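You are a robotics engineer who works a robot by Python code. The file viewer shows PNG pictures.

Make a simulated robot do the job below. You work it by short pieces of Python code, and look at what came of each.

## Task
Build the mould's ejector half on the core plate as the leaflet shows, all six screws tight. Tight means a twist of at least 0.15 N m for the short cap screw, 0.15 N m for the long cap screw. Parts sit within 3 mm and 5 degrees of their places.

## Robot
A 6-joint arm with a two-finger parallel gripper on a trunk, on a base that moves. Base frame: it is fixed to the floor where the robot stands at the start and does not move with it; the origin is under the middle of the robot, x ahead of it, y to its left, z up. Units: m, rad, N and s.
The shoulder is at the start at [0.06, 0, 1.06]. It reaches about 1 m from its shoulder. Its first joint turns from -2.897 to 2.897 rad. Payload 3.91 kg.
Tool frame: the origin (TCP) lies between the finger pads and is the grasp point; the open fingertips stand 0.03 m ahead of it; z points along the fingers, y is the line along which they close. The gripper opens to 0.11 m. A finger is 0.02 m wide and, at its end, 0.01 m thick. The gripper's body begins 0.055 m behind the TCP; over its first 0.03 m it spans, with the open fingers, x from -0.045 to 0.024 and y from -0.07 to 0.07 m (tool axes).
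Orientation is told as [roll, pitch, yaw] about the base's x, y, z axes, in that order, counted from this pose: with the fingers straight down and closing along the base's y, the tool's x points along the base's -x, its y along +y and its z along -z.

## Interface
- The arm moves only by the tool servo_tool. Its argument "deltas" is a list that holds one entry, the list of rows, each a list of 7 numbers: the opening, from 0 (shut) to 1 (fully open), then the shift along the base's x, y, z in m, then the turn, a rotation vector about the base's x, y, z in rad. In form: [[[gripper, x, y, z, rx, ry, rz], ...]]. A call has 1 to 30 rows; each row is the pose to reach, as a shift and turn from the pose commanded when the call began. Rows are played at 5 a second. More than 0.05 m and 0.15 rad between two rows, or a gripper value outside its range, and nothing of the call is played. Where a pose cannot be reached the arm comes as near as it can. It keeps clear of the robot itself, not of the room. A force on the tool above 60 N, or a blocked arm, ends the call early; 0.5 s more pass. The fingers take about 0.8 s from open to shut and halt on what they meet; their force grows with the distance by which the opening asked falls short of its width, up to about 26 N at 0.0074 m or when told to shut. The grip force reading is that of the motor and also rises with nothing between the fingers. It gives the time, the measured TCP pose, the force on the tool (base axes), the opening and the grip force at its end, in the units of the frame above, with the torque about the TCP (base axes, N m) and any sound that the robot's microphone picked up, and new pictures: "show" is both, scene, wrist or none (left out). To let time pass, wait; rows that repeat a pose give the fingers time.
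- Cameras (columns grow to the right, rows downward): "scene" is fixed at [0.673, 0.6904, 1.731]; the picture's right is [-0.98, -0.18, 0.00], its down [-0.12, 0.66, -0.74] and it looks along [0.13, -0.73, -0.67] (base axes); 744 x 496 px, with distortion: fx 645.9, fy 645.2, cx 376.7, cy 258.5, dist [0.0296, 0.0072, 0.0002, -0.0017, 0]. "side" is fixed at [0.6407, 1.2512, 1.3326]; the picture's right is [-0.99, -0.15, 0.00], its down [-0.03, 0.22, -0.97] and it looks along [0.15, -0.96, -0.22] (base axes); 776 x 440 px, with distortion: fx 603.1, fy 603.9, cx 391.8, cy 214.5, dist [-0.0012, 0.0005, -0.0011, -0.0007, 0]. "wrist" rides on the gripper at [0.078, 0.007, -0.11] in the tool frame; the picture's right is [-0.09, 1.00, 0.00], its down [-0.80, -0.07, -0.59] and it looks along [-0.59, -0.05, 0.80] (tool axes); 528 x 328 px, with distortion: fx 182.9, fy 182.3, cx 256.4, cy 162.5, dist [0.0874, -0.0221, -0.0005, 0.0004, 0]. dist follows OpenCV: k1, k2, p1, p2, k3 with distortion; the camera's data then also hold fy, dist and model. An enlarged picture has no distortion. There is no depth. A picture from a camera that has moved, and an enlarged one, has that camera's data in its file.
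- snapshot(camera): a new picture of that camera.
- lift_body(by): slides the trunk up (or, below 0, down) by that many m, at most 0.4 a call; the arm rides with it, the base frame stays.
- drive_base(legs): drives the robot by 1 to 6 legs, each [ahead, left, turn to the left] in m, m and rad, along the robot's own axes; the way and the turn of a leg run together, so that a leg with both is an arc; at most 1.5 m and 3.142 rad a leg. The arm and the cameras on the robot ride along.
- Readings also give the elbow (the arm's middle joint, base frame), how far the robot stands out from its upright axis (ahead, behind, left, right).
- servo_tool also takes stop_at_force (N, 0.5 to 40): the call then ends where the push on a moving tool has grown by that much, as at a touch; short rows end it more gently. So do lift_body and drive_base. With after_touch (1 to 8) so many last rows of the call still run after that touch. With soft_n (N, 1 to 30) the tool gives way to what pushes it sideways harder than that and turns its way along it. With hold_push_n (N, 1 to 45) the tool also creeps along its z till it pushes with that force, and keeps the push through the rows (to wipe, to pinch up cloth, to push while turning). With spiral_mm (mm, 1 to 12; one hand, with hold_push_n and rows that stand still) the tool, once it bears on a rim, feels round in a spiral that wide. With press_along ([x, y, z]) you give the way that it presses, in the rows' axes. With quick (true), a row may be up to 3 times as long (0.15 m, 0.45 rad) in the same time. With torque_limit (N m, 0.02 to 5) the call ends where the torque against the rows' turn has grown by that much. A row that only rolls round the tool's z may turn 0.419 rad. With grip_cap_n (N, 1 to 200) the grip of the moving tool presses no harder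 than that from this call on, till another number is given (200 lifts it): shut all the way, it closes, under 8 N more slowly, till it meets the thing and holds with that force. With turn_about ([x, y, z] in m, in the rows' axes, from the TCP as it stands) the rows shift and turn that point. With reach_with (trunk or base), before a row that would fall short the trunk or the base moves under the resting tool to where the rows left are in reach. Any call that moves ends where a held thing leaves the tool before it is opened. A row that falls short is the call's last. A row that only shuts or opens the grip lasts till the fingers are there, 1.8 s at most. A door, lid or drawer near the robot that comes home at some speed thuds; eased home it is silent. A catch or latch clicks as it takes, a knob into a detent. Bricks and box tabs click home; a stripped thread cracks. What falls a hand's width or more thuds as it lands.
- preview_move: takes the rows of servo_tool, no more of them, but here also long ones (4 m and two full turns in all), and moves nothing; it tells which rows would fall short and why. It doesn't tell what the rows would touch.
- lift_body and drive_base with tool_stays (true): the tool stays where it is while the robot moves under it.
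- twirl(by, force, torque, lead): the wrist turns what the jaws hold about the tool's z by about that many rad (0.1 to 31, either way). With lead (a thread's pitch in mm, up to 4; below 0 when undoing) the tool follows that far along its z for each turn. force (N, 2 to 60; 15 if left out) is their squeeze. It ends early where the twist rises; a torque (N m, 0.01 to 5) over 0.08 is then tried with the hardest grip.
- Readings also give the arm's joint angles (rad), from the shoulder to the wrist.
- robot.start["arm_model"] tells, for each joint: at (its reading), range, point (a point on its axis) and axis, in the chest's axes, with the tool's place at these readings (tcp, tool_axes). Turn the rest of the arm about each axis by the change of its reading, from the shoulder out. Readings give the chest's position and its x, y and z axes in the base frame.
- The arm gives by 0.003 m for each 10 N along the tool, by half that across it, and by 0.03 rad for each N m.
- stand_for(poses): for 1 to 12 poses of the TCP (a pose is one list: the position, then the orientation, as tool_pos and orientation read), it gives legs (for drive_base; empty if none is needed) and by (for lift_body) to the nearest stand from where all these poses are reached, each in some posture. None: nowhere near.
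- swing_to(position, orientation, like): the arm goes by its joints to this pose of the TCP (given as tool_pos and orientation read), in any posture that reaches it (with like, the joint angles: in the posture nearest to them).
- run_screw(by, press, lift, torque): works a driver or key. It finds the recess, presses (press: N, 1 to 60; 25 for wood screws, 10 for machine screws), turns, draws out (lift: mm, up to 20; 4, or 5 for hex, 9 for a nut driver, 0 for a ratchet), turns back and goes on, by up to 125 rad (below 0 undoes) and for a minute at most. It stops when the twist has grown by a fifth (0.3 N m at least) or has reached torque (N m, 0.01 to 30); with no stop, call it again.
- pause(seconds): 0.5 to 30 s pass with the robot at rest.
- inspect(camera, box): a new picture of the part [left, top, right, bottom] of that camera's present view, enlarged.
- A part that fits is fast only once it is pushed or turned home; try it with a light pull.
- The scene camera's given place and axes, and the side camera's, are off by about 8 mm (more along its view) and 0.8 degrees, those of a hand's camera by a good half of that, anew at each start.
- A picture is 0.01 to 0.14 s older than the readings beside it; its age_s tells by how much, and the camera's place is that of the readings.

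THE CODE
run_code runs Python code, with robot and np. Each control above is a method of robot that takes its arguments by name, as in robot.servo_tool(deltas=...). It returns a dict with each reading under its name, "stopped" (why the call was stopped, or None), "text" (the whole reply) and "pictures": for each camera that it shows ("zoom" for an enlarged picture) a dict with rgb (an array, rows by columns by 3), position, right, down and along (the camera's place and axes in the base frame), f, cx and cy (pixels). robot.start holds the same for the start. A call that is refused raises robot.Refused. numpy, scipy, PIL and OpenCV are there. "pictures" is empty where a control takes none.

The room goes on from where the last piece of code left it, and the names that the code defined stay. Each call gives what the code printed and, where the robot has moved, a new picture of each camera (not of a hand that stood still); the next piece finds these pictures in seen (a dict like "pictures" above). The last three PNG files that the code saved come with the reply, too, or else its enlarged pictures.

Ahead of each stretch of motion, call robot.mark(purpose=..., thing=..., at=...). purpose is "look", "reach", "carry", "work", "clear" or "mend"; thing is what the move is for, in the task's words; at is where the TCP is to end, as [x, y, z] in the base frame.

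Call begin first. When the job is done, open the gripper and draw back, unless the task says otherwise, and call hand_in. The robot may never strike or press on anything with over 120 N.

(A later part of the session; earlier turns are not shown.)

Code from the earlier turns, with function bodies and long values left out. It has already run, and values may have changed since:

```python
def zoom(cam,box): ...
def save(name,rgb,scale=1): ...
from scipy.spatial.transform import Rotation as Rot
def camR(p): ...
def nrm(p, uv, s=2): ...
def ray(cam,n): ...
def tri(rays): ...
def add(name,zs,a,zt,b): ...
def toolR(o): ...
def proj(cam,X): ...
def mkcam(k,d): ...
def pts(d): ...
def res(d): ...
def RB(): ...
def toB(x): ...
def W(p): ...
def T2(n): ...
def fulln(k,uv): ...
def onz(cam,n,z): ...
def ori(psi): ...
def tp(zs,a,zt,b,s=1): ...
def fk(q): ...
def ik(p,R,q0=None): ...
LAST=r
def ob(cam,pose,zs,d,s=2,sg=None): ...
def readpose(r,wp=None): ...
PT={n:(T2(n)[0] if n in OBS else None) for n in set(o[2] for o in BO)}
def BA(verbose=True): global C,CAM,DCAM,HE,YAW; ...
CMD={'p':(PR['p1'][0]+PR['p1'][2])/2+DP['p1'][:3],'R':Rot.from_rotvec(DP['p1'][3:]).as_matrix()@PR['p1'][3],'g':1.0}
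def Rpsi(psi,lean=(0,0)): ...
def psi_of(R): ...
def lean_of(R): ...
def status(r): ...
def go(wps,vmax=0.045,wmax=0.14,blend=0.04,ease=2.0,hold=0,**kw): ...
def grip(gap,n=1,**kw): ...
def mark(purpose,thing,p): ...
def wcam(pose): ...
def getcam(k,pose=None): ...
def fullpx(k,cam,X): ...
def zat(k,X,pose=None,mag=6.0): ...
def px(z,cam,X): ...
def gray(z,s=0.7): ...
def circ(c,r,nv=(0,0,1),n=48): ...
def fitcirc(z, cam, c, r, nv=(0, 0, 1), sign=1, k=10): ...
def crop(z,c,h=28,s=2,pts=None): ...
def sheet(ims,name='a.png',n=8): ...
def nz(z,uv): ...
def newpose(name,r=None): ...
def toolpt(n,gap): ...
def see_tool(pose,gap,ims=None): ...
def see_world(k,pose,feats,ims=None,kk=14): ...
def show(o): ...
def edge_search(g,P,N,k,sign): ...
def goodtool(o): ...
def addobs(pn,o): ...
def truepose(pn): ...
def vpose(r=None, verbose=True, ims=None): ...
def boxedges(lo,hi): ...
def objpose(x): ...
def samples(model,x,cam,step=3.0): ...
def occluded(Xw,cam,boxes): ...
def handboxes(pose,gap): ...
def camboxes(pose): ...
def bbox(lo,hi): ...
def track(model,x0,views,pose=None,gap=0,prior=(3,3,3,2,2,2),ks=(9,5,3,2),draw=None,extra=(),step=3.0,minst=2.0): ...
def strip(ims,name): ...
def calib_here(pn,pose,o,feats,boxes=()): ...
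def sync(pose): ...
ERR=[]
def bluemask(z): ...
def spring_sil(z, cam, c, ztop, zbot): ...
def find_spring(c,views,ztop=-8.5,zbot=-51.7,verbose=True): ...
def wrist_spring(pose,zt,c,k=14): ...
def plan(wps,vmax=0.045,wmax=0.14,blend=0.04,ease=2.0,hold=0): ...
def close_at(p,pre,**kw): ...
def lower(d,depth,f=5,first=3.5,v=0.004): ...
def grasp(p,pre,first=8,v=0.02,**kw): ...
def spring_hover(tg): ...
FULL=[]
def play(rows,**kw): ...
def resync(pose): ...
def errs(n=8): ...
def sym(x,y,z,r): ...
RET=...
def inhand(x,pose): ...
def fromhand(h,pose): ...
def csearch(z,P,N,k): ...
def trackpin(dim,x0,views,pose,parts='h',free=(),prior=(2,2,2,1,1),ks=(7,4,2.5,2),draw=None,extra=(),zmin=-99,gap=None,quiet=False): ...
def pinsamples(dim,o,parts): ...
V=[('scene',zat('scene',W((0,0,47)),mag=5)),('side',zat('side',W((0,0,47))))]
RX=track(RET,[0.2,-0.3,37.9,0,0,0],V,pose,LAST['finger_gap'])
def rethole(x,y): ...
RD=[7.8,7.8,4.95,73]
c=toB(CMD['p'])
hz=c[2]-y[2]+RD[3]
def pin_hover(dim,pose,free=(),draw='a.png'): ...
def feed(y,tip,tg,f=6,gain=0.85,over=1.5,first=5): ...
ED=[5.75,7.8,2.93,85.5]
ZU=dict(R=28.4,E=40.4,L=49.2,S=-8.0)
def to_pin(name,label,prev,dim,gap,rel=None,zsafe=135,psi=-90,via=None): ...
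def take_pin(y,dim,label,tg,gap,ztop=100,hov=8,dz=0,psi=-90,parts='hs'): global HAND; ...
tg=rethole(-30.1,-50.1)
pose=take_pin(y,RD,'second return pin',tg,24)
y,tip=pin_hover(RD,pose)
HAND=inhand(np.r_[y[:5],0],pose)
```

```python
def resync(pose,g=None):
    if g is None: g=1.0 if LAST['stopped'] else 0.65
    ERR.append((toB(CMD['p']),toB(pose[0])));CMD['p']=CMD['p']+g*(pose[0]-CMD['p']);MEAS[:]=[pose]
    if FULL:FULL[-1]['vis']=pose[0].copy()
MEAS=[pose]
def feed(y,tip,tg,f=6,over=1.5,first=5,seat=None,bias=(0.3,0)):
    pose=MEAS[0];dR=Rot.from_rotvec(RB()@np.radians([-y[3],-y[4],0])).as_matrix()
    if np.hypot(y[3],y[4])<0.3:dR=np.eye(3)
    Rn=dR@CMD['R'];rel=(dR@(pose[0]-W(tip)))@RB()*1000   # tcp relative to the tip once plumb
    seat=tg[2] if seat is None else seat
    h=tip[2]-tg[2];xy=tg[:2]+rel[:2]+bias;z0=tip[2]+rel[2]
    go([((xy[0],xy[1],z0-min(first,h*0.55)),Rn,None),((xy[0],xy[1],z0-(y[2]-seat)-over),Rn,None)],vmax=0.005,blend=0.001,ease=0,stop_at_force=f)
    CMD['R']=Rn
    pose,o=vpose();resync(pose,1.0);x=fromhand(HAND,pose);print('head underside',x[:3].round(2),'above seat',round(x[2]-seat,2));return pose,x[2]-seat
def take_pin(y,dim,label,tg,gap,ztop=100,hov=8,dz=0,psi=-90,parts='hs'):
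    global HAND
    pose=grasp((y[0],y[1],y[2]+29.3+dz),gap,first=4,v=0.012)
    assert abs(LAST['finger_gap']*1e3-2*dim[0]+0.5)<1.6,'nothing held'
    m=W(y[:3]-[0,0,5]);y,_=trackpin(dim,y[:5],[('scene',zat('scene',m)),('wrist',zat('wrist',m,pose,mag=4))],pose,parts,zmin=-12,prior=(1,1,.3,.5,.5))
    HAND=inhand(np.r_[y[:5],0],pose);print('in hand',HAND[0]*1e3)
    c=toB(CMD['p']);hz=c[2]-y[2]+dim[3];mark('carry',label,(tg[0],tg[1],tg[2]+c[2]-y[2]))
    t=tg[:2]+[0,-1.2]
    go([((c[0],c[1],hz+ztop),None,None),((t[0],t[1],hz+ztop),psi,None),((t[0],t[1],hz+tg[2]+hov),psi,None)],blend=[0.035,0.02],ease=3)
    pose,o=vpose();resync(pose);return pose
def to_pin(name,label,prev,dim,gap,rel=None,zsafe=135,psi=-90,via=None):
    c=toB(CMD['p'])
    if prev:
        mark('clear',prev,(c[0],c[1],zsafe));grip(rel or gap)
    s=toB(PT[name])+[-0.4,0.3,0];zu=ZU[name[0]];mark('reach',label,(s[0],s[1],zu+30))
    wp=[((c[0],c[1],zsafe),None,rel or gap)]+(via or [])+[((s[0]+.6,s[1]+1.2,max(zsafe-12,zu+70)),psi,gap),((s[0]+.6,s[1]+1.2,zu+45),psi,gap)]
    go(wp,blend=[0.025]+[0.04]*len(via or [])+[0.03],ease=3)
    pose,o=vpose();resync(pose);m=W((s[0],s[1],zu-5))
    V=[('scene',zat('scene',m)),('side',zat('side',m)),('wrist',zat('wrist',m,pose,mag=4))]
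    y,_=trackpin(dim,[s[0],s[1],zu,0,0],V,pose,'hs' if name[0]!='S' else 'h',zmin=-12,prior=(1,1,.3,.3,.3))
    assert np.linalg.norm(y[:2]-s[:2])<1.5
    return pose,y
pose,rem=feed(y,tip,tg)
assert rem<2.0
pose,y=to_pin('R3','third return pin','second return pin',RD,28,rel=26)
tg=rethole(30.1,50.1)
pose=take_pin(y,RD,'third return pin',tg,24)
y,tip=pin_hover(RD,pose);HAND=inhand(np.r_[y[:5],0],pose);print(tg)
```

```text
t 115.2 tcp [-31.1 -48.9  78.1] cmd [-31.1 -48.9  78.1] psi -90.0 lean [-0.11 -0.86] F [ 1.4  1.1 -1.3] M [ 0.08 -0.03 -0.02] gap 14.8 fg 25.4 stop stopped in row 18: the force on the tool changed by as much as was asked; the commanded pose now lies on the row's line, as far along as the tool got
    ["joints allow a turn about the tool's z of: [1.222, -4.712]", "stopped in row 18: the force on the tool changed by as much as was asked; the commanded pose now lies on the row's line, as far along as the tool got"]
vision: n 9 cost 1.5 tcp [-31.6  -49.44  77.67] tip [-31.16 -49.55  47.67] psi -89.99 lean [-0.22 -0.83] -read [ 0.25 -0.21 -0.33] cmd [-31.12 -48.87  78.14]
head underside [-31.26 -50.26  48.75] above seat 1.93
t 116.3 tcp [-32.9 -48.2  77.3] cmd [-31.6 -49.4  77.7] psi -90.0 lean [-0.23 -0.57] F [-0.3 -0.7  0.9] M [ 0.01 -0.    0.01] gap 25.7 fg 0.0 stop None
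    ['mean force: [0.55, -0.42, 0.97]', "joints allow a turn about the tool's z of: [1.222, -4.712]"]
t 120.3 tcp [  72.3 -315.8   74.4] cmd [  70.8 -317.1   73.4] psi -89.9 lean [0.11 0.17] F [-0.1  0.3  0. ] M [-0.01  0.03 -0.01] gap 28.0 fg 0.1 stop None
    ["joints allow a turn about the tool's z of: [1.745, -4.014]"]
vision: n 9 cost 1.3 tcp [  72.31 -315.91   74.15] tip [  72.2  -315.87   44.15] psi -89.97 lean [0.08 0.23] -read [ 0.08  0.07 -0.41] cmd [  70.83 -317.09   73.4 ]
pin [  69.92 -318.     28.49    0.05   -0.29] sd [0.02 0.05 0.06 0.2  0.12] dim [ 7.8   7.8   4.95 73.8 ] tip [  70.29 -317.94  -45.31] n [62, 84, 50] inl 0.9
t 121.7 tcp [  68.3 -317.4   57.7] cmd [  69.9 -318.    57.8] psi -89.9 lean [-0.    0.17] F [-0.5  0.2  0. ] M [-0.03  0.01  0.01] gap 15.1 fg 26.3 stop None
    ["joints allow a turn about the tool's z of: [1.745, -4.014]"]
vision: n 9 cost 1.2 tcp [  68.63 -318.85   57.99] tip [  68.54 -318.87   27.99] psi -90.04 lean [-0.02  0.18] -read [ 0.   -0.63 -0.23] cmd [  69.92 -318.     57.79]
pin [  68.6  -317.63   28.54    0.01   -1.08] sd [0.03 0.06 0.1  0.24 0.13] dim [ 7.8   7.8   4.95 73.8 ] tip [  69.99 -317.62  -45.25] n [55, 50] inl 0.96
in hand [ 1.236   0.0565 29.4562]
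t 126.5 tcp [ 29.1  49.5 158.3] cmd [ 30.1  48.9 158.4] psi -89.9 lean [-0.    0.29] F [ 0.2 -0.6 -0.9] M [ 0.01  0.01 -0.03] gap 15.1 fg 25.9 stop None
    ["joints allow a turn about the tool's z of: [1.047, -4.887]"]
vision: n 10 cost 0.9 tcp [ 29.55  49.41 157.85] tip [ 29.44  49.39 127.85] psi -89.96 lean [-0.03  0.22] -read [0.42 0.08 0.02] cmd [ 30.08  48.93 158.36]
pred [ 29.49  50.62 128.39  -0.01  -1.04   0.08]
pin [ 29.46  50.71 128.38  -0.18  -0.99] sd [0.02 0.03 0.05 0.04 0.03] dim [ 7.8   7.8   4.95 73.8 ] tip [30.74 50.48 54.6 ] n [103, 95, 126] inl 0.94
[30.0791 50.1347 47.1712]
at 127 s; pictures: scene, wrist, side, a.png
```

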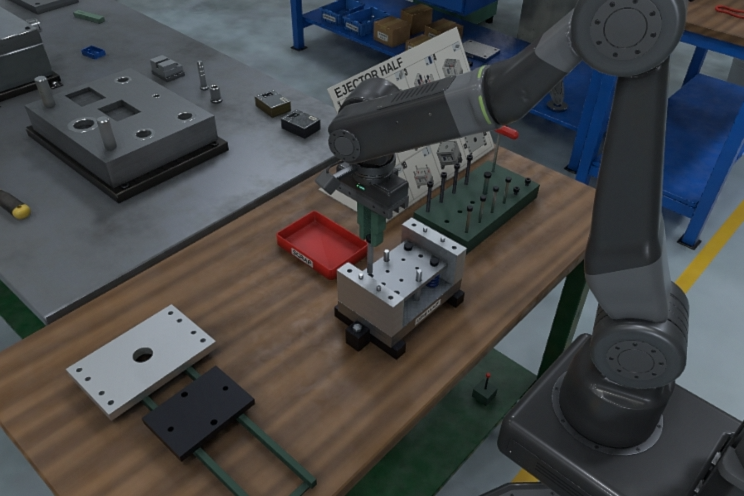

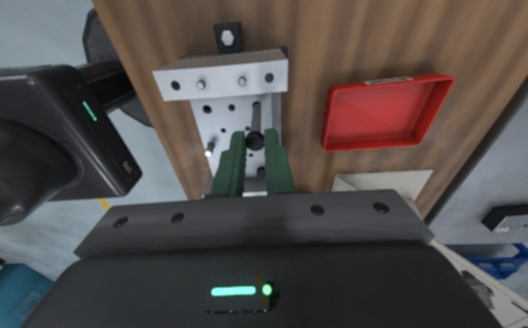

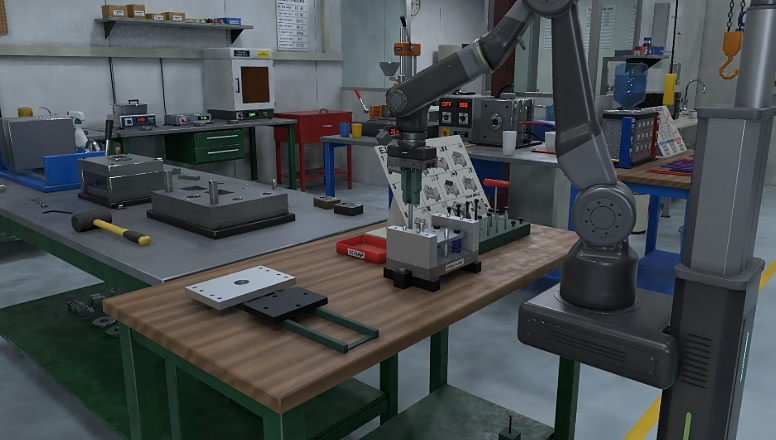

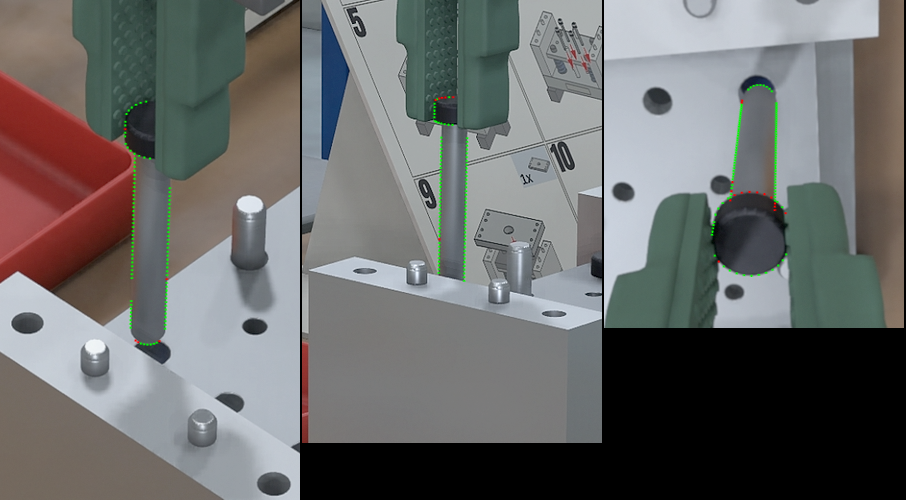

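```python
def grasp(p,pre,first=None,v=0.02,n=4,**kw):
    d=W(p)-CMD['p'];t=np.linspace(0,1,n+1)[1:];u=t*t*(3-2*t);g0=CMD['g']
    rows=[[float(g0+(pre/110-g0)*a)]+[float(x) for x in d*a]+[0,0,0] for a in u]
    rows+=[[0]+rows[-1][1:]];r=play(rows,**kw);pose,o=vpose();resync(pose);return pose
_rs=resync
def resync(pose,g=None): _rs(pose,g if g is not None else (1.0 if LAST['stopped'] else 0.85))
pose,rem=feed(y,tip,tg)
assert rem<2.2
pose,y=to_pin('R4','fourth return pin','third return pin',RD,28,rel=26)
tg=rethole(-30.1,50.1)
pose=take_pin(y,RD,'fourth return pin',tg,24,dz=0.7)
y,tip=pin_hover(RD,pose);HAND=inhand(np.r_[y[:5],0],pose);print(tg)
```

```text
t 130.7 tcp [29.6 49.1 77.1] cmd [29.6 49.1 77.1] psi -89.9 lean [-0.    1.09] F [ 0.1  0.6 -1.1] M [0.04 0.06 0.04] gap 15.1 fg 26.5 stop stopped in row 17: the force on the tool changed by as much as was asked; the commanded pose now lies on the row's line, as far along as the tool got
    ["joints allow a turn about the tool's z of: [1.047, -4.887]", "stopped in row 17: the force on the tool changed by as much as was asked; the commanded pose now lies on the row's line, as far along as the tool got"]
vision: n 9 cost 3.7 tcp [30.78 48.48 77.81] tip [30.21 48.39 47.81] psi -89.95 lean [-0.17  1.09] -read [1.49 0.08 0.66] cmd [29.56 49.06 77.14]
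head underside [30.24 49.72 48.34] above seat 1.17
t 131.9 tcp [31.7 49.7 77.9] cmd [30.8 48.5 77.8] psi -89.9 lean [-0.    1.09] F [-0.1 -0.6  0. ] M [-0.01  0.01  0.01] gap 26.0 fg 0.1 stop None
    ['mean force: [-1.08, 0.39, -0.66]', "joints allow a turn about the tool's z of: [1.047, -4.887]"]
t 136.4 tcp [  71.  -360.6   73.3] cmd [  70.6 -362.    73.4] psi -89.9 lean [0.23 0.17] F [ 0.  -0.6 -0.9] M [-0.05 -0.02  0.05] gap 28.2 fg 0.0 stop None
    ["joints allow a turn about the tool's z of: [1.92, -4.014]"]
vision: n 9 cost 2.3 tcp [  70.97 -362.15   73.27] tip [  70.87 -362.1    43.27] psi -89.86 lean [0.09 0.18] -read [ 0.25 -1.25 -0.08] cmd [  70.64 -362.03   73.4 ]
pin [  70.07 -363.36   28.3    -0.16   -0.24] sd [0.02 0.04 0.05 0.18 0.1 ] dim [ 7.8   7.8   4.95 73.8 ] tip [  70.38 -363.57  -45.5 ] n [77, 80, 61] inl 0.88
t 138.0 tcp [  70.6 -362.4   57.9] cmd [  70.1 -363.4   58.3] psi -89.9 lean [-0.06  0.06] F [ 0.9 -0.5  0.1] M [0.01 0.03 0.  ] gap 14.7 fg 26.0 stop None
    ["joints allow a turn about the tool's z of: [1.92, -4.014]"]
vision: n 9 cost 2.8 tcp [  70.75 -363.25   58.41] tip [  70.73 -363.25   28.41] psi -89.94 lean [0.01 0.05] -read [ 0.05 -0.45  0.61] cmd [  70.07 -363.36   58.3 ]
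pin [  70.62 -363.4    28.31   -0.17    0.26] sd [0.03 0.06 0.09 0.22 0.12] dim [ 7.8   7.8   4.95 73.8 ] tip [  70.29 -363.61  -45.49] n [63, 57] inl 0.96
in hand [-0.1478 -0.1042 30.096 ]
t 143.1 tcp [-31.3  50.2 158.7] cmd [-30.1  48.9 158.9] psi -89.9 lean [-0.17 -0.06] F [-0.1 -0.2 -1.4] M [-0.04  0.02  0.  ] gap 14.7 fg 26.2 stop None
    ["joints allow a turn about the tool's z of: [0.873, -4.887]"]
vision: n 9 cost 1.0 tcp [-30.74  49.02 158.41] tip [-30.74  48.95 128.41] psi -89.84 lean [-0.14  0.  ] -read [ 0.64  0.   -0.08] cmd [-30.12  48.85 158.91]
pred [-30.84  48.8  128.31  -0.32   0.21   0.1 ]
pin [-30.79  48.99 128.28   0.04   0.44] sd [0.02 0.03 0.05 0.04 0.03] dim [ 7.8   7.8   4.95 73.8 ] tip [-31.36  49.04  54.48] n [106, 92, 121] inl 0.94
[-30.1207  50.0527  47.0338]
at 143 s; pictures: scene, wrist, side, a.png
```

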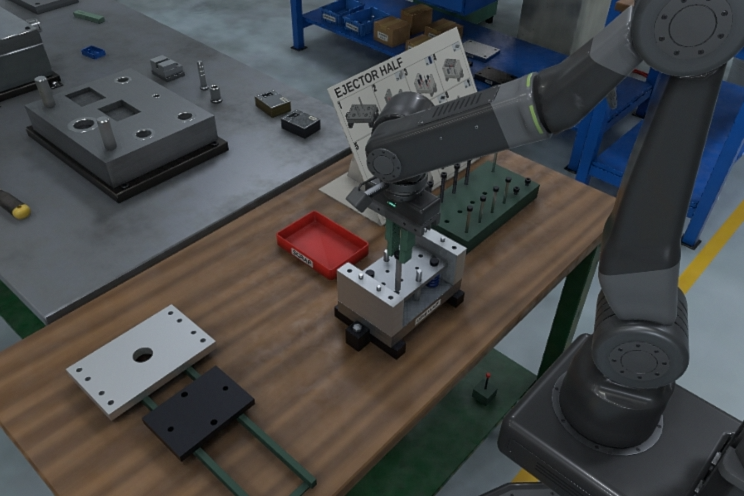

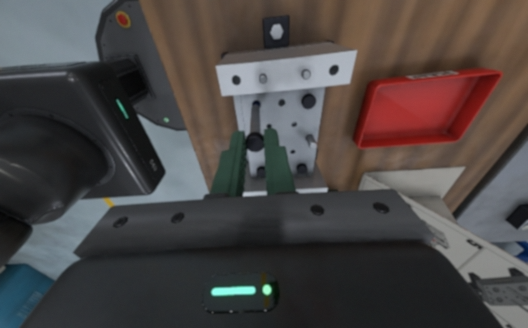

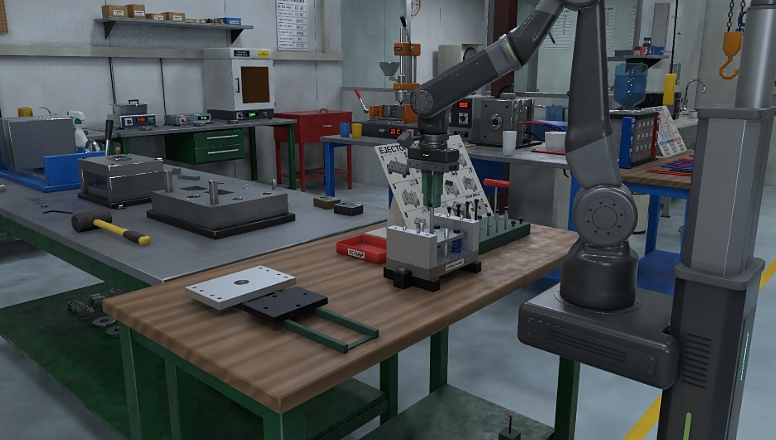

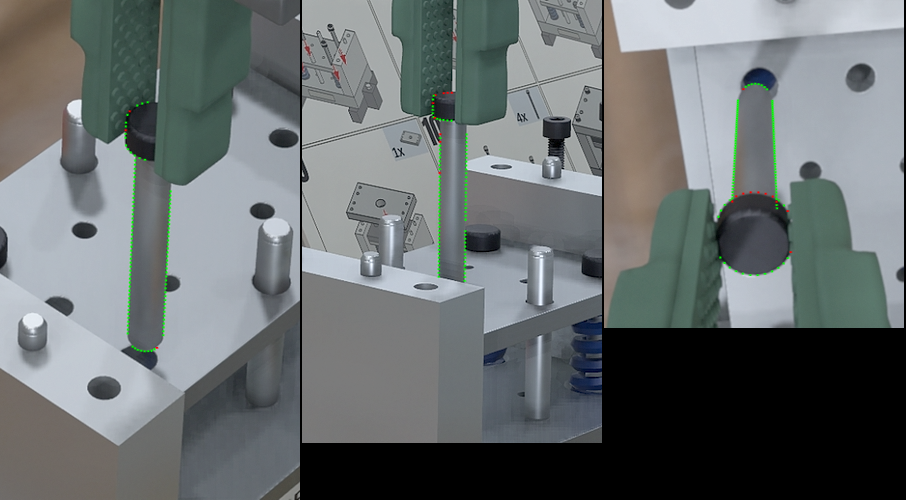

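```python
pose,rem=feed(y,tip,tg)
assert rem<2.2
pose,y=to_pin('E1','first ejector pin','fourth return pin',ED,24,rel=26)
V=[('scene',zat('scene',W((0,0,47)),mag=5)),('side',zat('side',W((0,0,47))))]
RX=track(RET,RX,V,pose,LAST['finger_gap'],draw='b.png')
tg=rethole(16,-21)
pose=take_pin(y,ED,'first ejector pin',tg,20,dz=0.7,hov=10)
y,tip=pin_hover(ED,pose,free=(3,));HAND=inhand(np.r_[y[:5],0],pose);print(tg)
```

```text
t 146.8 tcp [-29.8  51.3  77.1] cmd [-30.   50.1  75.7] psi -89.9 lean [-0.34 -0.  ] F [-1.5 -0.   1. ] M [0.01 0.09 0.01] gap 14.7 fg 26.0 stop None
    ["joints allow a turn about the tool's z of: [0.873, -4.887]"]
vision: n 9 cost 1.0 tcp [-29.66  50.37  77.4 ] tip [-29.58  50.19  47.4 ] psi -89.83 lean [-0.35 -0.15] -read [0.33 0.35 0.37] cmd [-30.    50.11  75.66]
head underside [-29.63  50.22  47.27] above seat 0.24
t 147.6 tcp [-29.4  51.5  77.1] cmd [-29.7  50.4  77.4] psi -89.9 lean [ 0.   -0.34] F [-0.1 -0.8  2.1] M [-0.01  0.04  0.03] gap 25.7 fg 0.0 stop None
    ['mean force: [-0.74, -0.27, 1.42]', "joints allow a turn about the tool's z of: [0.873, -4.887]"]
t 151.4 tcp [  20.3 -226.7   85.5] cmd [  19.9 -225.6   85.4] psi -90.0 lean [-0.06  0.23] F [-0.8  0.8  0.3] M [-0.01  0.02  0.01] gap 23.8 fg 0.1 stop None
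    ["joints allow a turn about the tool's z of: [1.745, -4.189]"]
vision: n 9 cost 1.9 tcp [  20.33 -227.5    85.22] tip [  20.25 -227.57   55.22] psi -89.97 lean [-0.14  0.14] -read [ 0.19 -0.29 -0.63] cmd [  19.85 -225.64   85.4 ]
pin [  19.82 -227.82   40.46    0.17   -0.06] sd [0.02 0.05 0.06 0.13 0.07] dim [ 5.75  7.8   2.93 85.5 ] tip [  19.91 -227.57  -45.04] n [90, 68, 97] inl 0.96
track [-0.21  0.07 37.93  0.09 -0.16 -0.38] sd [0.04 0.05 0.04 0.04 0.03 0.04] n [294, 211] inl 0.87
t 153.0 tcp [  20.1 -227.4   68.7] cmd [  19.8 -227.8   70.5] psi -90.0 lean [-0.06  0.34] F [0.3 0.4 0.2] M [0.03 0.02 0.  ] gap 10.6 fg 26.0 stop None
    ["joints allow a turn about the tool's z of: [1.745, -4.189]"]
vision: n 9 cost 2.1 tcp [  19.54 -228.53   69.55] tip [  19.41 -228.54   39.55] psi -89.89 lean [-0.02  0.24] -read [ 0.34 -0.73 -0.02] cmd [  19.82 -227.82   70.46]
pin [  19.42 -227.69   40.54    0.19   -0.39] sd [0.03 0.07 0.11 0.16 0.08] dim [ 5.75  7.8   2.93 85.5 ] tip [  20.   -227.4   -44.96] n [72, 84] inl 0.99
in hand [ 0.8491  0.0028 29.0065]
t 156.4 tcp [ 16.2 -19.  172.4] cmd [ 15.6 -22.2 171.6] psi -90.0 lean [-0.06  0.34] F [ 0.5  0.9 -0.7] M [0.03 0.01 0.  ] gap 10.6 fg 26.4 stop None
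    ["joints allow a turn about the tool's z of: [1.222, -4.712]"]
vision: n 9 cost 0.9 tcp [ 15.67 -20.51 172.58] tip [ 15.54 -20.56 142.58] psi -89.95 lean [-0.09  0.24] -read [-0.11 -0.61  0.15] cmd [ 15.62 -22.25 171.59]
pred [ 15.55 -19.71 143.57   0.11  -0.39  -0.06]
pin [ 15.56 -19.49 143.71  -0.15  -0.22] sd [0.02 0.04 0.07 0.05 0.03] dim [ 5.75  7.8   2.93 85.91] tip [ 15.88 -19.72  57.8 ] n [107, 121, 128] inl 0.94
[ 15.6228 -21.0482  46.9428]
at 156 s; pictures: scene, wrist, side, b.png, a.png
```

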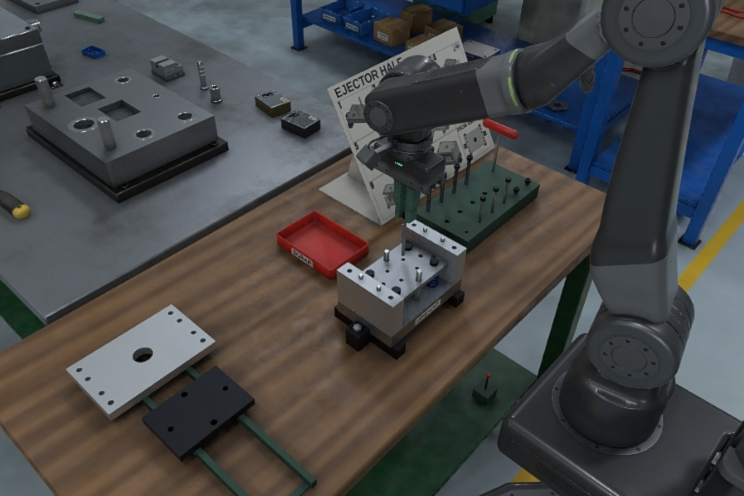

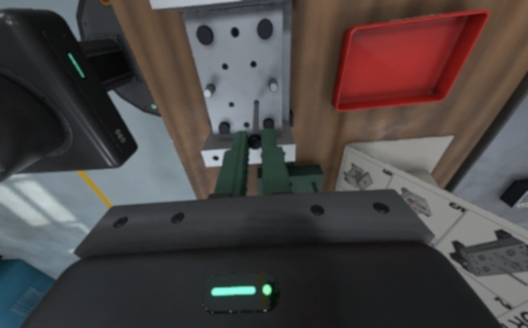

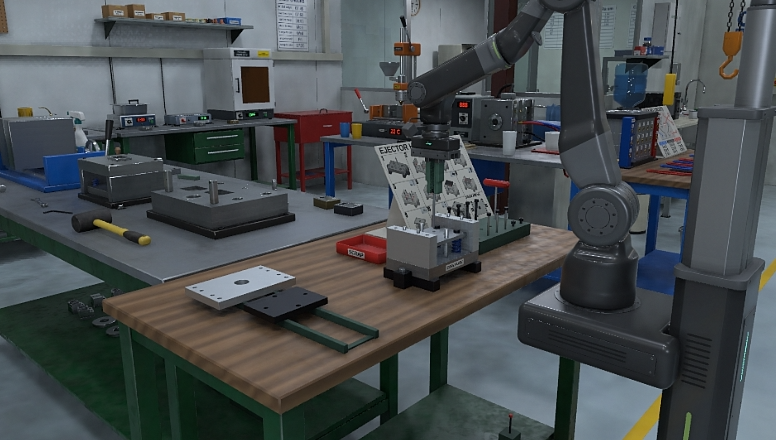

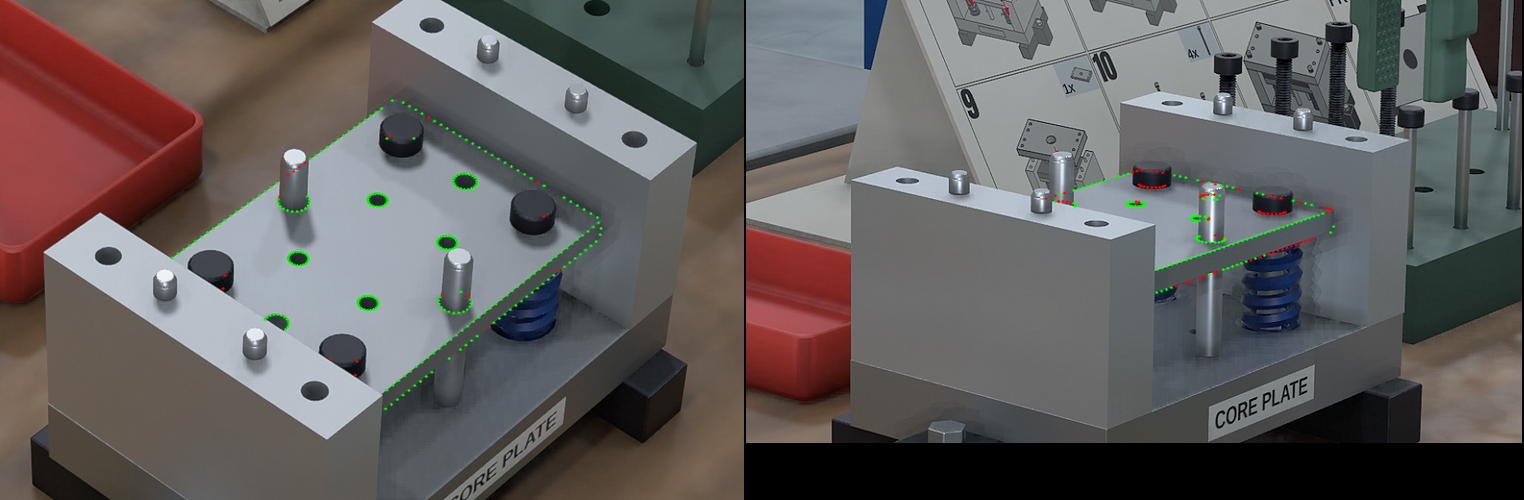

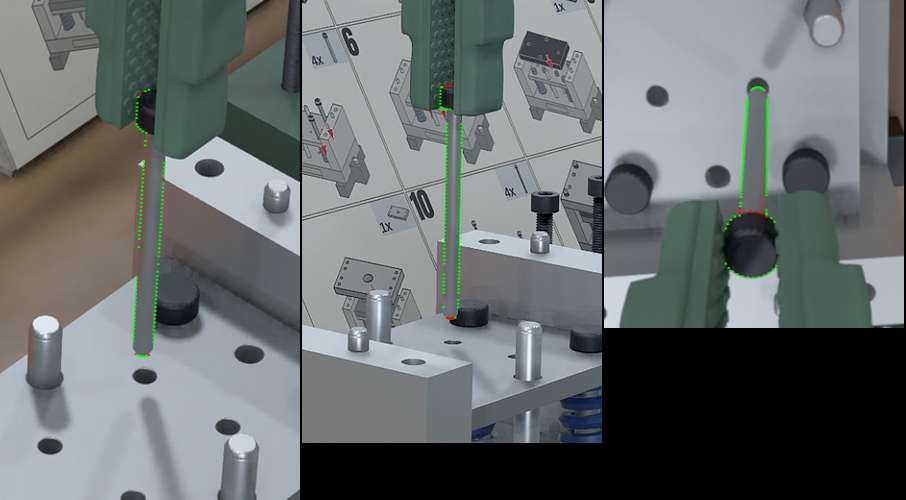

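```python
ED[3]=85.8
pose,rem=feed(y,tip,tg,bias=(0.2,0.1),f=5)
assert rem<2.2
pose,y=to_pin('E2','second ejector pin','first ejector pin',ED,24,rel=20)
tg=rethole(-16,-21)
pose=take_pin(y,ED,'second ejector pin',tg,20,dz=1.2,hov=9)
y,tip=pin_hover(ED,pose);HAND=inhand(np.r_[y[:5],0],pose);print(tg)
```

```text
t 161.1 tcp [ 16.  -19.9  77. ] cmd [ 16.  -19.9  77. ] psi -90.0 lean [-0.11  0.34] F [-0.1 -3.4  0.6] M [-0.04 -0.04  0.  ] gap 10.6 fg 26.3 stop stopped in row 20: the force on the tool changed by as much as was asked; the commanded pose now lies on the row's line, as far along as the tool got
    ["joints allow a turn about the tool's z of: [1.222, -4.712]", "stopped in row 20: the force on the tool changed by as much as was asked; the commanded pose now lies on the row's line, as far along as the tool got"]
vision: n 9 cost 1.7 tcp [ 15.84 -21.35  77.63] tip [ 15.7  -21.44  47.63] psi -89.85 lean [-0.18  0.27] -read [-0.28 -0.74  0.14] cmd [ 15.96 -19.85  77.04]
head underside [ 15.72 -20.37  48.77] above seat 1.82
t 161.7 tcp [ 14.8 -19.7  76.6] cmd [ 15.8 -21.3  77.6] psi -90.0 lean [-0.11  0.34] F [ 0.  -0.6  0.1] M [0.05 0.05 0.04] gap 19.7 fg 0.1 stop None
    ['mean force: [-1.1, -1.38, 1.83]', "joints allow a turn about the tool's z of: [1.222, -4.712]"]
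t 164.8 tcp [  19.8 -270.4   85.2] cmd [  20.  -270.9   85.4] psi -90.0 lean [-0.06  0.17] F [-0.2 -0.  -0.6] M [0.01 0.01 0.01] gap 23.7 fg 0.0 stop None
    ["joints allow a turn about the tool's z of: [1.745, -4.189]"]
vision: n 9 cost 3.0 tcp [  20.25 -271.96   85.89] tip [  20.25 -272.01   55.89] psi -89.91 lean [-0.1  0. ] -read [ 0.25 -0.86  0.22] cmd [  20.03 -270.89   85.4 ]
pin [  20.01 -273.13   40.35    0.12   -0.12] sd [0.02 0.04 0.05 0.14 0.08] dim [ 5.75  7.8   2.93 85.8 ] tip [  20.18 -272.95  -45.45] n [88, 100, 92] inl 0.97
t 166.6 tcp [  20.8 -272.5   69.2] cmd [  20.  -273.1   70.9] psi -90.0 lean [0.06 0.23] F [0.4 0.5 0.1] M [ 0.    0.   -0.01] gap 10.6 fg 25.9 stop None
    ["joints allow a turn about the tool's z of: [1.745, -4.189]"]
vision: n 9 cost 2.6 tcp [  20.21 -273.3    70.28] tip [  20.13 -273.27   40.28] psi -89.92 lean [0.06 0.17] -read [-0.19 -0.48  0.41] cmd [  20.01 -273.13   70.85]
pin [  20.07 -272.99   40.4    -0.03    0.14] sd [0.03 0.07 0.11 0.18 0.09] dim [ 5.75  7.8   2.93 85.8 ] tip [  19.86 -273.03  -45.4 ] n [72, 77] inl 0.98
in hand [ 0.2825 -0.0589 29.8743]
t 170.3 tcp [-20.1 -19.2 172.3] cmd [-16.4 -22.  171.6] psi -90.0 lean [-0.06  0.17] F [0.3 0.3 0.5] M [ 0.    0.01 -0.03] gap 10.6 fg 25.7 stop None
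    ["joints allow a turn about the tool's z of: [1.222, -4.712]"]
vision: n 9 cost 1.2 tcp [-19.09 -19.51 173.25] tip [-19.14 -19.59 143.25] psi -89.92 lean [-0.16  0.1 ] -read [0.36 0.31 0.34] cmd [-16.38 -22.03 171.62]
pred [-19.2  -19.31 143.38  -0.24   0.07  -0.  ]
pin [-19.16 -18.98 143.48  -0.18  -0.44] sd [0.03 0.04 0.06 0.04 0.03] dim [ 5.75  7.8   2.93 85.8 ] tip [-18.5  -19.24  57.68] n [91, 113, 128] inl 0.9
[-16.3764 -20.8347  46.8562]
at 170 s; pictures: scene, wrist, side, a.png
```

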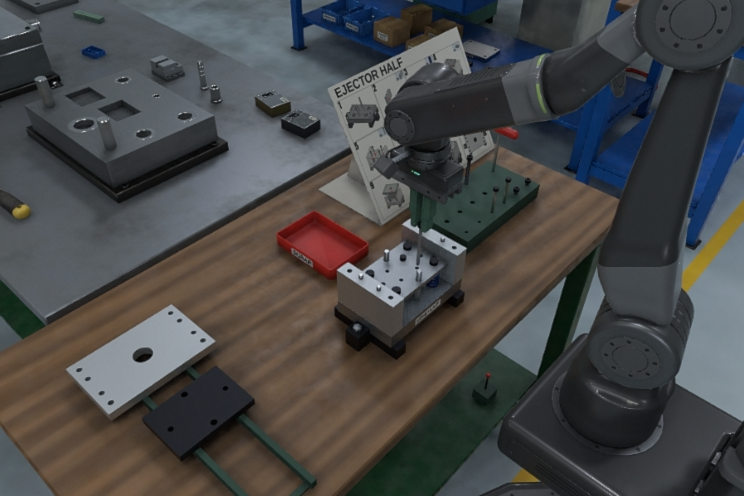

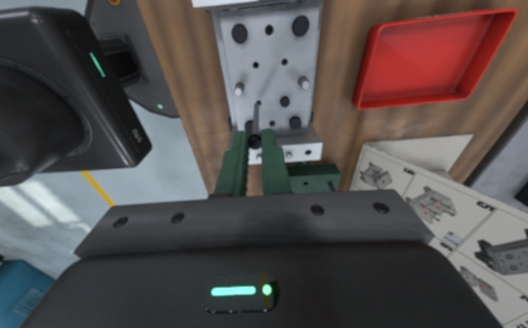

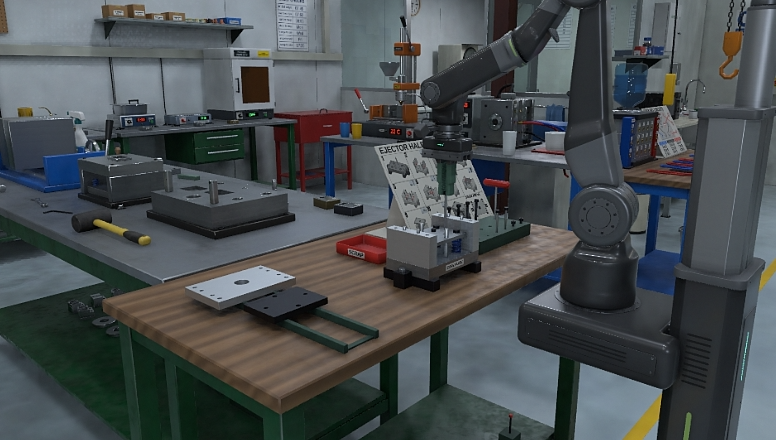

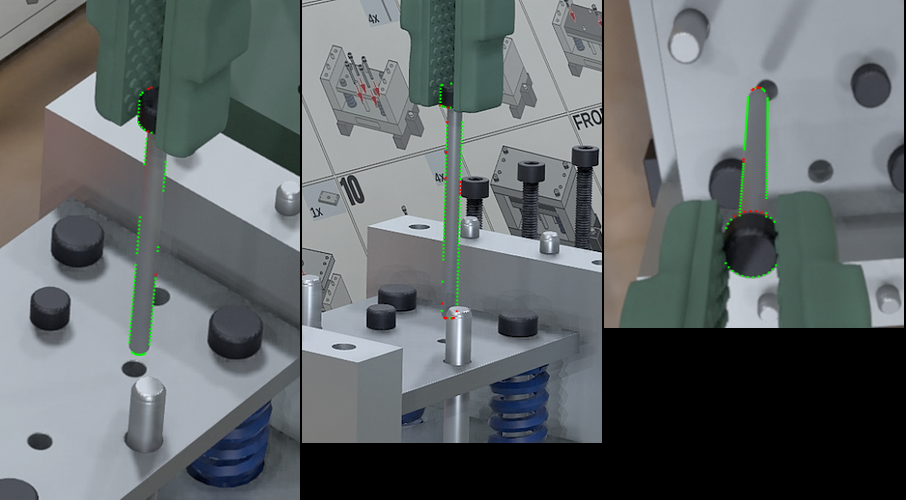

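```python
pose,rem=feed(y,tip,tg,bias=(0.3,0),f=5)
assert rem<2.2
pose,y=to_pin('E3','third ejector pin','second ejector pin',ED,24,rel=20)
tg=rethole(16,21)
pose=take_pin(y,ED,'third ejector pin',tg,20,dz=1.2,hov=9)
y,tip=pin_hover(ED,pose);HAND=inhand(np.r_[y[:5],0],pose);print(tg)
```

```text
t 175.2 tcp [-15.6 -21.5  75.5] cmd [-15.6 -21.5  75.5] psi -90.0 lean [0.06 0.34] F [-0.1  1.5 -1.4] M [ 0.04  0.   -0.02] gap 10.6 fg 26.3 stop stopped in row 21: the force on the tool changed by as much as was asked; the commanded pose now lies on the row's line, as far along as the tool got
    ["joints allow a turn about the tool's z of: [1.222, -4.712]", "stopped in row 21: the force on the tool changed by as much as was asked; the commanded pose now lies on the row's line, as far along as the tool got"]
vision: n 9 cost 1.4 tcp [-15.52 -21.76  77.79] tip [-15.67 -21.74  47.79] psi -89.91 lean [0.03 0.29] -read [-0.27  0.13  0.9 ] cmd [-15.6  -21.51  75.54]
head underside [-15.69 -21.13  48.02] above seat 1.17
t 176.4 tcp [-15.3 -21.7  77.2] cmd [-15.5 -21.8  77.8] psi -90.0 lean [0.06 0.34] F [ 0.6 -0.3  0.4] M [-0.03 -0.03  0.01] gap 19.8 fg 0.1 stop None
    ['mean force: [0.6, 0.29, 0.17]', "joints allow a turn about the tool's z of: [1.222, -4.712]"]
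t 180.5 tcp [  21.2 -317.2   84.3] cmd [  20.  -316.1   85.4] psi -89.9 lean [0.29 0.17] F [-0.3  1.4  0.1] M [ 0.06 -0.02  0.02] gap 23.8 fg 0.1 stop None
    ["joints allow a turn about the tool's z of: [1.92, -4.014]"]
vision: n 9 cost 1.7 tcp [  21.16 -317.99   84.13] tip [  21.17 -317.95   54.13] psi -89.88 lean [ 0.06 -0.03] -read [ 0.27 -0.85 -0.37] cmd [  19.99 -316.11   85.4 ]
pin [  20.08 -318.31   40.28    0.03   -0.12] sd [0.02 0.05 0.06 0.14 0.07] dim [ 5.75  7.8   2.93 85.8 ] tip [  20.26 -318.27  -45.52] n [92, 98, 95] inl 0.92
t 182.0 tcp [  21.1 -317.1   71.9] cmd [  20.1 -318.3   70.8] psi -90.0 lean [-0.11 -0.17] F [-0.3 -0.4  0.9] M [0.02 0.   0.01] gap 10.6 fg 25.6 stop None
    ["joints allow a turn about the tool's z of: [1.92, -4.014]"]
vision: n 9 cost 1.1 tcp [  20.25 -317.18   72.24] tip [  20.27 -317.3    42.24] psi -89.87 lean [-0.22 -0.04] -read [ 0.13 -0.13 -0.21] cmd [  20.08 -318.31   70.78]
pin [  20.22 -317.93   40.28    0.02    0.22] sd [0.03 0.07 0.11 0.18 0.09] dim [ 5.75  7.8   2.93 85.8 ] tip [  19.9  -317.9   -45.52] n [75, 78] inl 0.99
in hand [-0.6271 -0.0567 31.9581]
t 186.6 tcp [ 14.1  21.5 172.9] cmd [ 15.9  19.8 173.5] psi -90.0 lean [-0.11 -0.17] F [ 0.5 -0.4 -0.2] M [-0.03  0.03  0.01] gap 10.6 fg 26.3 stop None
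    ["joints allow a turn about the tool's z of: [1.047, -4.887]"]
vision: n 9 cost 1.3 tcp [ 14.68  20.93 174.06] tip [ 14.76  20.79 144.06] psi -89.9 lean [-0.26 -0.14] -read [0.63 0.09 0.24] cmd [ 15.9   19.75 173.55]
pred [ 14.7   20.16 142.1   -0.03   0.12  -0.03]
pin [ 14.76  20.43 142.27  -0.13   0.42] sd [0.02 0.04 0.05 0.04 0.03] dim [ 5.75  7.8   2.93 85.8 ] tip [14.13 20.24 56.48] n [113, 125, 133] inl 0.91
[15.9027 20.9508 47.0125]
at 187 s; pictures: scene, wrist, side, a.png
```

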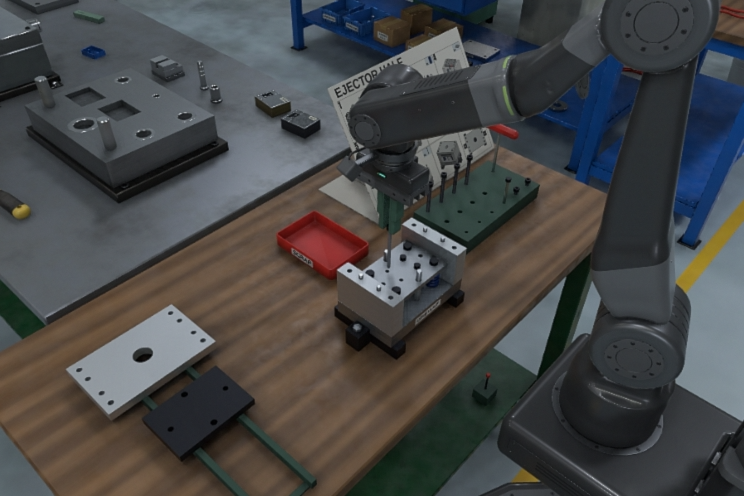

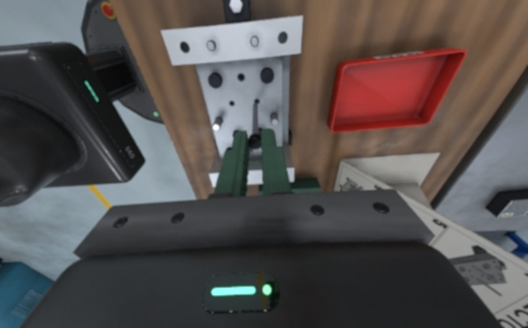

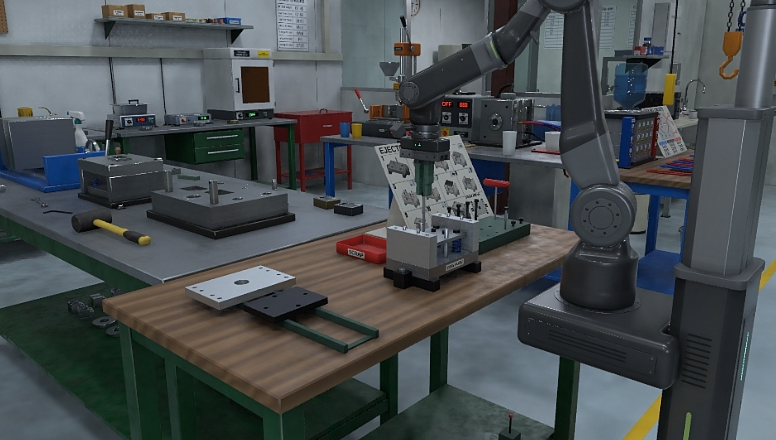

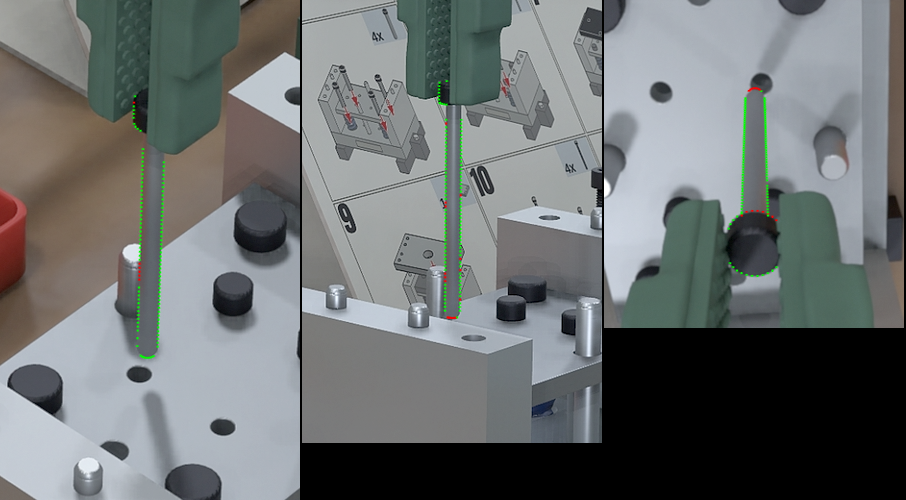

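```python
pose,rem=feed(y,tip,tg,bias=(0.2,0),f=5)
assert rem<2.2
pose,y=to_pin('E4','fourth ejector pin','third ejector pin',ED,24,rel=20)
tg=rethole(-16,21)
pose=take_pin(y,ED,'fourth ejector pin',tg,20,dz=0.7,hov=9)
y,tip=pin_hover(ED,pose);HAND=inhand(np.r_[y[:5],0],pose);print(tg)
```

```text
t 191.4 tcp [16.7 22.  78.6] cmd [16.7 22.  78.6] psi -90.0 lean [ 0.34 -0.4 ] F [-0.   1.4  1.2] M [ 0.07  0.01 -0.01] gap 10.6 fg 26.2 stop stopped in row 20: the force on the tool changed by as much as was asked; the commanded pose now lies on the row's line, as far along as the tool got
    ["joints allow a turn about the tool's z of: [1.047, -4.887]", "stopped in row 20: the force on the tool changed by as much as was asked; the commanded pose now lies on the row's line, as far along as the tool got"]
vision: n 9 cost 1.2 tcp [16.48 20.68 78.82] tip [16.7  20.73 48.82] psi -89.93 lean [ 0.1  -0.43] -read [ 0.09 -0.29  0.41] cmd [16.71 21.97 78.64]
head underside [16.72 20.38 47.03] above seat 0.02
t 192.4 tcp [18.6 21.  77.8] cmd [16.5 20.7 78.8] psi -90.0 lean [ 0.23 -0.4 ] F [-0.7  0.9  0.4] M [ 0.01 -0.03 -0.01] gap 19.6 fg 0.1 stop None
    ['mean force: [0.34, 0.62, 0.43]', "joints allow a turn about the tool's z of: [1.047, -4.887]"]
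t 196.8 tcp [  18.  -359.1   83.3] cmd [  20.  -360.8   85.4] psi -90.0 lean [ 0.11 -0.06] F [-0.4  0.3 -0.4] M [-0.04 -0.01  0.  ] gap 24.1 fg 0.2 stop None
    ["joints allow a turn about the tool's z of: [1.92, -4.014]"]
vision: n 10 cost 5.0 tcp [  19.53 -361.78   85.03] tip [  19.57 -361.84   55.03] psi -89.86 lean [-0.11 -0.09] -read [ 0.41 -1.08  1.26] cmd [  19.97 -360.82   85.4 ]
pin [  19.85 -363.16   40.48    0.27   -0.15] sd [0.03 0.06 0.06 0.15 0.08] dim [ 5.75  7.8   2.93 85.8 ] tip [  20.07 -362.76  -45.32] n [93, 99, 98] inl 0.88
t 198.4 tcp [  20.2 -363.    70.3] cmd [  19.8 -363.2   70.5] psi -90.0 lean [0.29 0.23] F [ 0.5 -0.5 -0.1] M [0.01 0.01 0.02] gap 10.7 fg 26.4 stop None
    ["joints allow a turn about the tool's z of: [1.92, -4.014]"]
vision: n 10 cost 2.5 tcp [  20.43 -364.01   70.08] tip [  20.39 -363.88   40.08] psi -89.96 lean [0.25 0.08] -read [ 0.19 -0.32 -0.49] cmd [  19.85 -363.16   70.48]
pin [  20.33 -363.7    40.17   -0.04    0.03] sd [0.03 0.06 0.1  0.17 0.08] dim [ 5.75  7.8   2.93 85.8 ] tip [  20.28 -363.75  -45.63] n [72, 81] inl 0.96
in hand [ 0.1782 -0.0632 29.9185]
t 203.2 tcp [-16.3  21.8 173.5] cmd [-16.1  20.  171.7] psi -89.9 lean [-0.06  0.11] F [-0.6  0.4 -0.3] M [ 0.01 -0.01 -0.02] gap 10.7 fg 26.0 stop None
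    ["joints allow a turn about the tool's z of: [1.047, -4.887]"]
vision: n 9 cost 0.9 tcp [-16.48  21.47 173.56] tip [-16.56  21.48 143.56] psi -89.99 lean [0.01 0.15] -read [ 0.2  -0.44  0.41] cmd [-16.1   19.96 171.7 ]
pred [-16.62  21.65 143.64  -0.28   0.1   -0.02]
pin [-16.59  21.94 143.92  -0.2    0.32] sd [0.02 0.04 0.06 0.04 0.03] dim [ 5.75  7.8   2.93 85.8 ] tip [-17.06  21.64  58.12] n [114, 117, 133] inl 0.94
[-16.0964  21.1643  46.926 ]
at 203 s; pictures: scene, wrist, side, a.png
```

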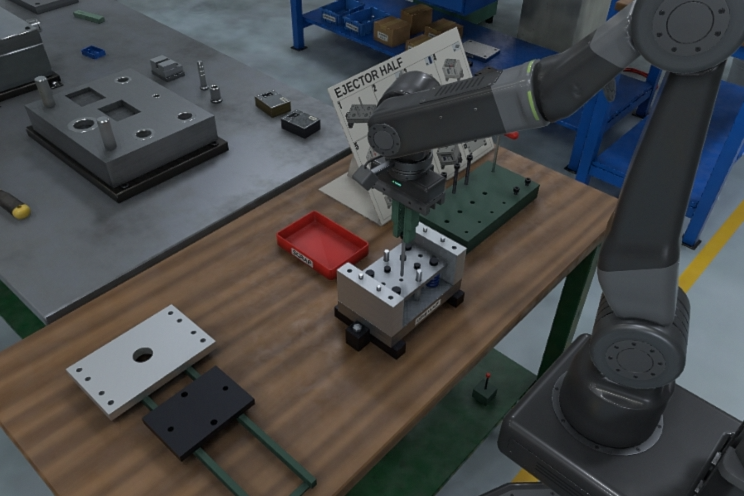

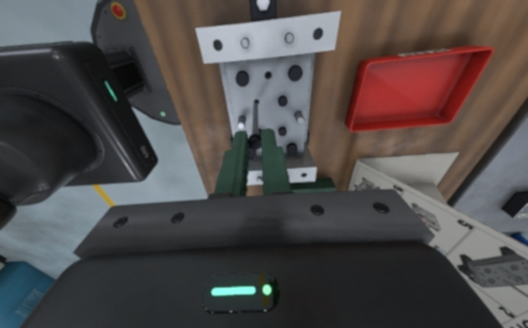

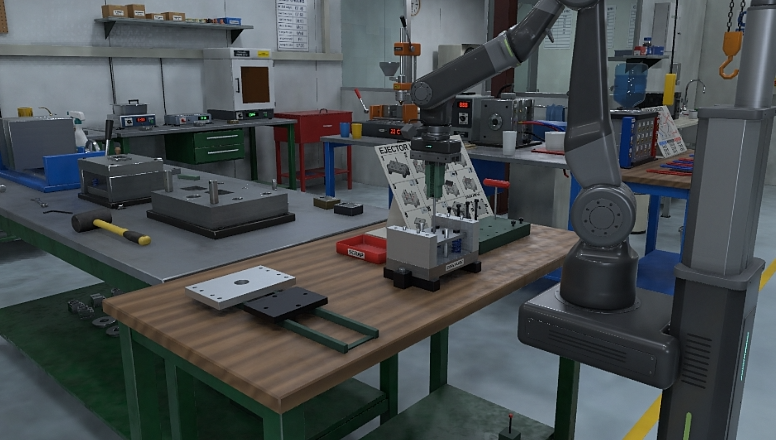

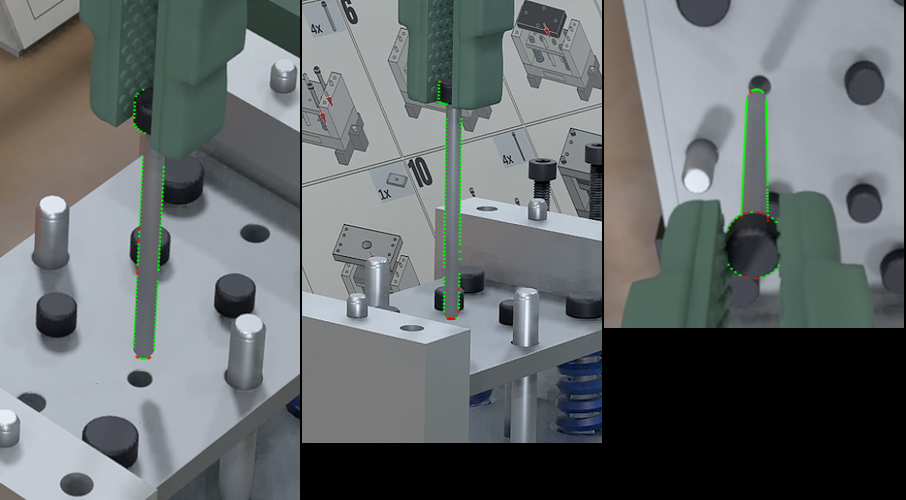

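```python
pose,rem=feed(y,tip,tg,bias=(0.1,0),f=5)
assert rem<2.2
c=toB(CMD['p']);mark('clear','fourth ejector pin',(c[0],c[1],135));grip(20)
zs=zat('scene',W((0,0,47)));zd=zat('side',W((0,0,47)));strip([zs['rgb'],zd['rgb']],'b.png')
pb=toB((PT['Bg1']+PT['Bg2'])/2);print(pb)
mark('reach','ejector plate',(pb[0],pb[1],-4.5))
r=go([((c[0],c[1],140),-90,20),((15,160,135),-90,70),((pb[0],pb[1]-2,60),-90,110),((pb[0],pb[1]-2,20),-90,110)],blend=[0.025,0.04,0.03],ease=3)
pose,o=vpose();resync(pose)
BLK={'edges':boxedges((-47.8,-67.9,0),(47.8,67.9,14.0)),'circles':sym(37,0,14,5.5)+sym(0,50.1,14,4.5)}
V=[('scene',zat('scene',W(pb),mag=4)),('side',zat('side',W(pb))),('wrist',zat('wrist',W(pb),pose,mag=2))]
x=track(BLK,[pb[0],pb[1],pb[2]-14,0,0,0],V,pose,LAST['finger_gap'],draw='a.png')
```

```text
t 208.0 tcp [-16.1  20.8  77.5] cmd [-16.1  20.8  77.5] psi -89.9 lean [ 0.29 -0.17] F [0.7 1.3 1.8] M [-0.04  0.04 -0.01] gap 10.7 fg 25.3 stop stopped in row 20: the force on the tool changed by as much as was asked; the commanded pose now lies on the row's line, as far along as the tool got
    ["joints allow a turn about the tool's z of: [1.047, -4.887]", "stopped in row 20: the force on the tool changed by as much as was asked; the commanded pose now lies on the row's line, as far along as the tool got"]
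vision: n 9 cost 0.4 tcp [-15.56  20.07  77.4 ] tip [-15.45  20.22  47.4 ] psi -89.89 lean [ 0.28 -0.21] -read [ 0.26  0.29 -0.09] cmd [-16.11  20.81  77.54]
head underside [-15.48  20.68  47.77] above seat 0.84
t 208.8 tcp [-16.5  20.5  77.5] cmd [-15.6  20.1  77.4] psi -89.9 lean [ 0.29 -0.06] F [-0.1  1.5  1.5] M [ 0.04  0.05 -0.02] gap 19.8 fg 0.6 stop None
    ['mean force: [0.79, 0.71, 1.55]', "joints allow a turn about the tool's z of: [1.047, -4.887]"]
[ 70.3434 390.801  -21.9633]
t 212.9 tcp [ 68.6 388.3  17.7] cmd [ 70.3 388.8  20. ] psi -90.0 lean [-0.17  0.23] F [-0.2 -0.   0.3] M [-0.02  0.03  0.01] gap 107.5 fg 0.0 stop None
    ["joints allow a turn about the tool's z of: [0.524, -5.411]"]
vision: n 6 cost 2.7 tcp [ 69.99 388.9   18.18] tip [ 69.95 388.74 -11.82] psi -90.0 lean [-0.3   0.08] -read [ 0.57  0.97 -0.12] cmd [ 70.34 388.8   20.  ]
track [ 69.82 391.02 -35.8   -0.04  -0.22  -0.  ] sd [0.03 0.03 0.02 0.02 0.02 0.03] n [213, 226, 147] inl 0.88
at 213 s; pictures: scene, wrist, side, b.png, a.png
```

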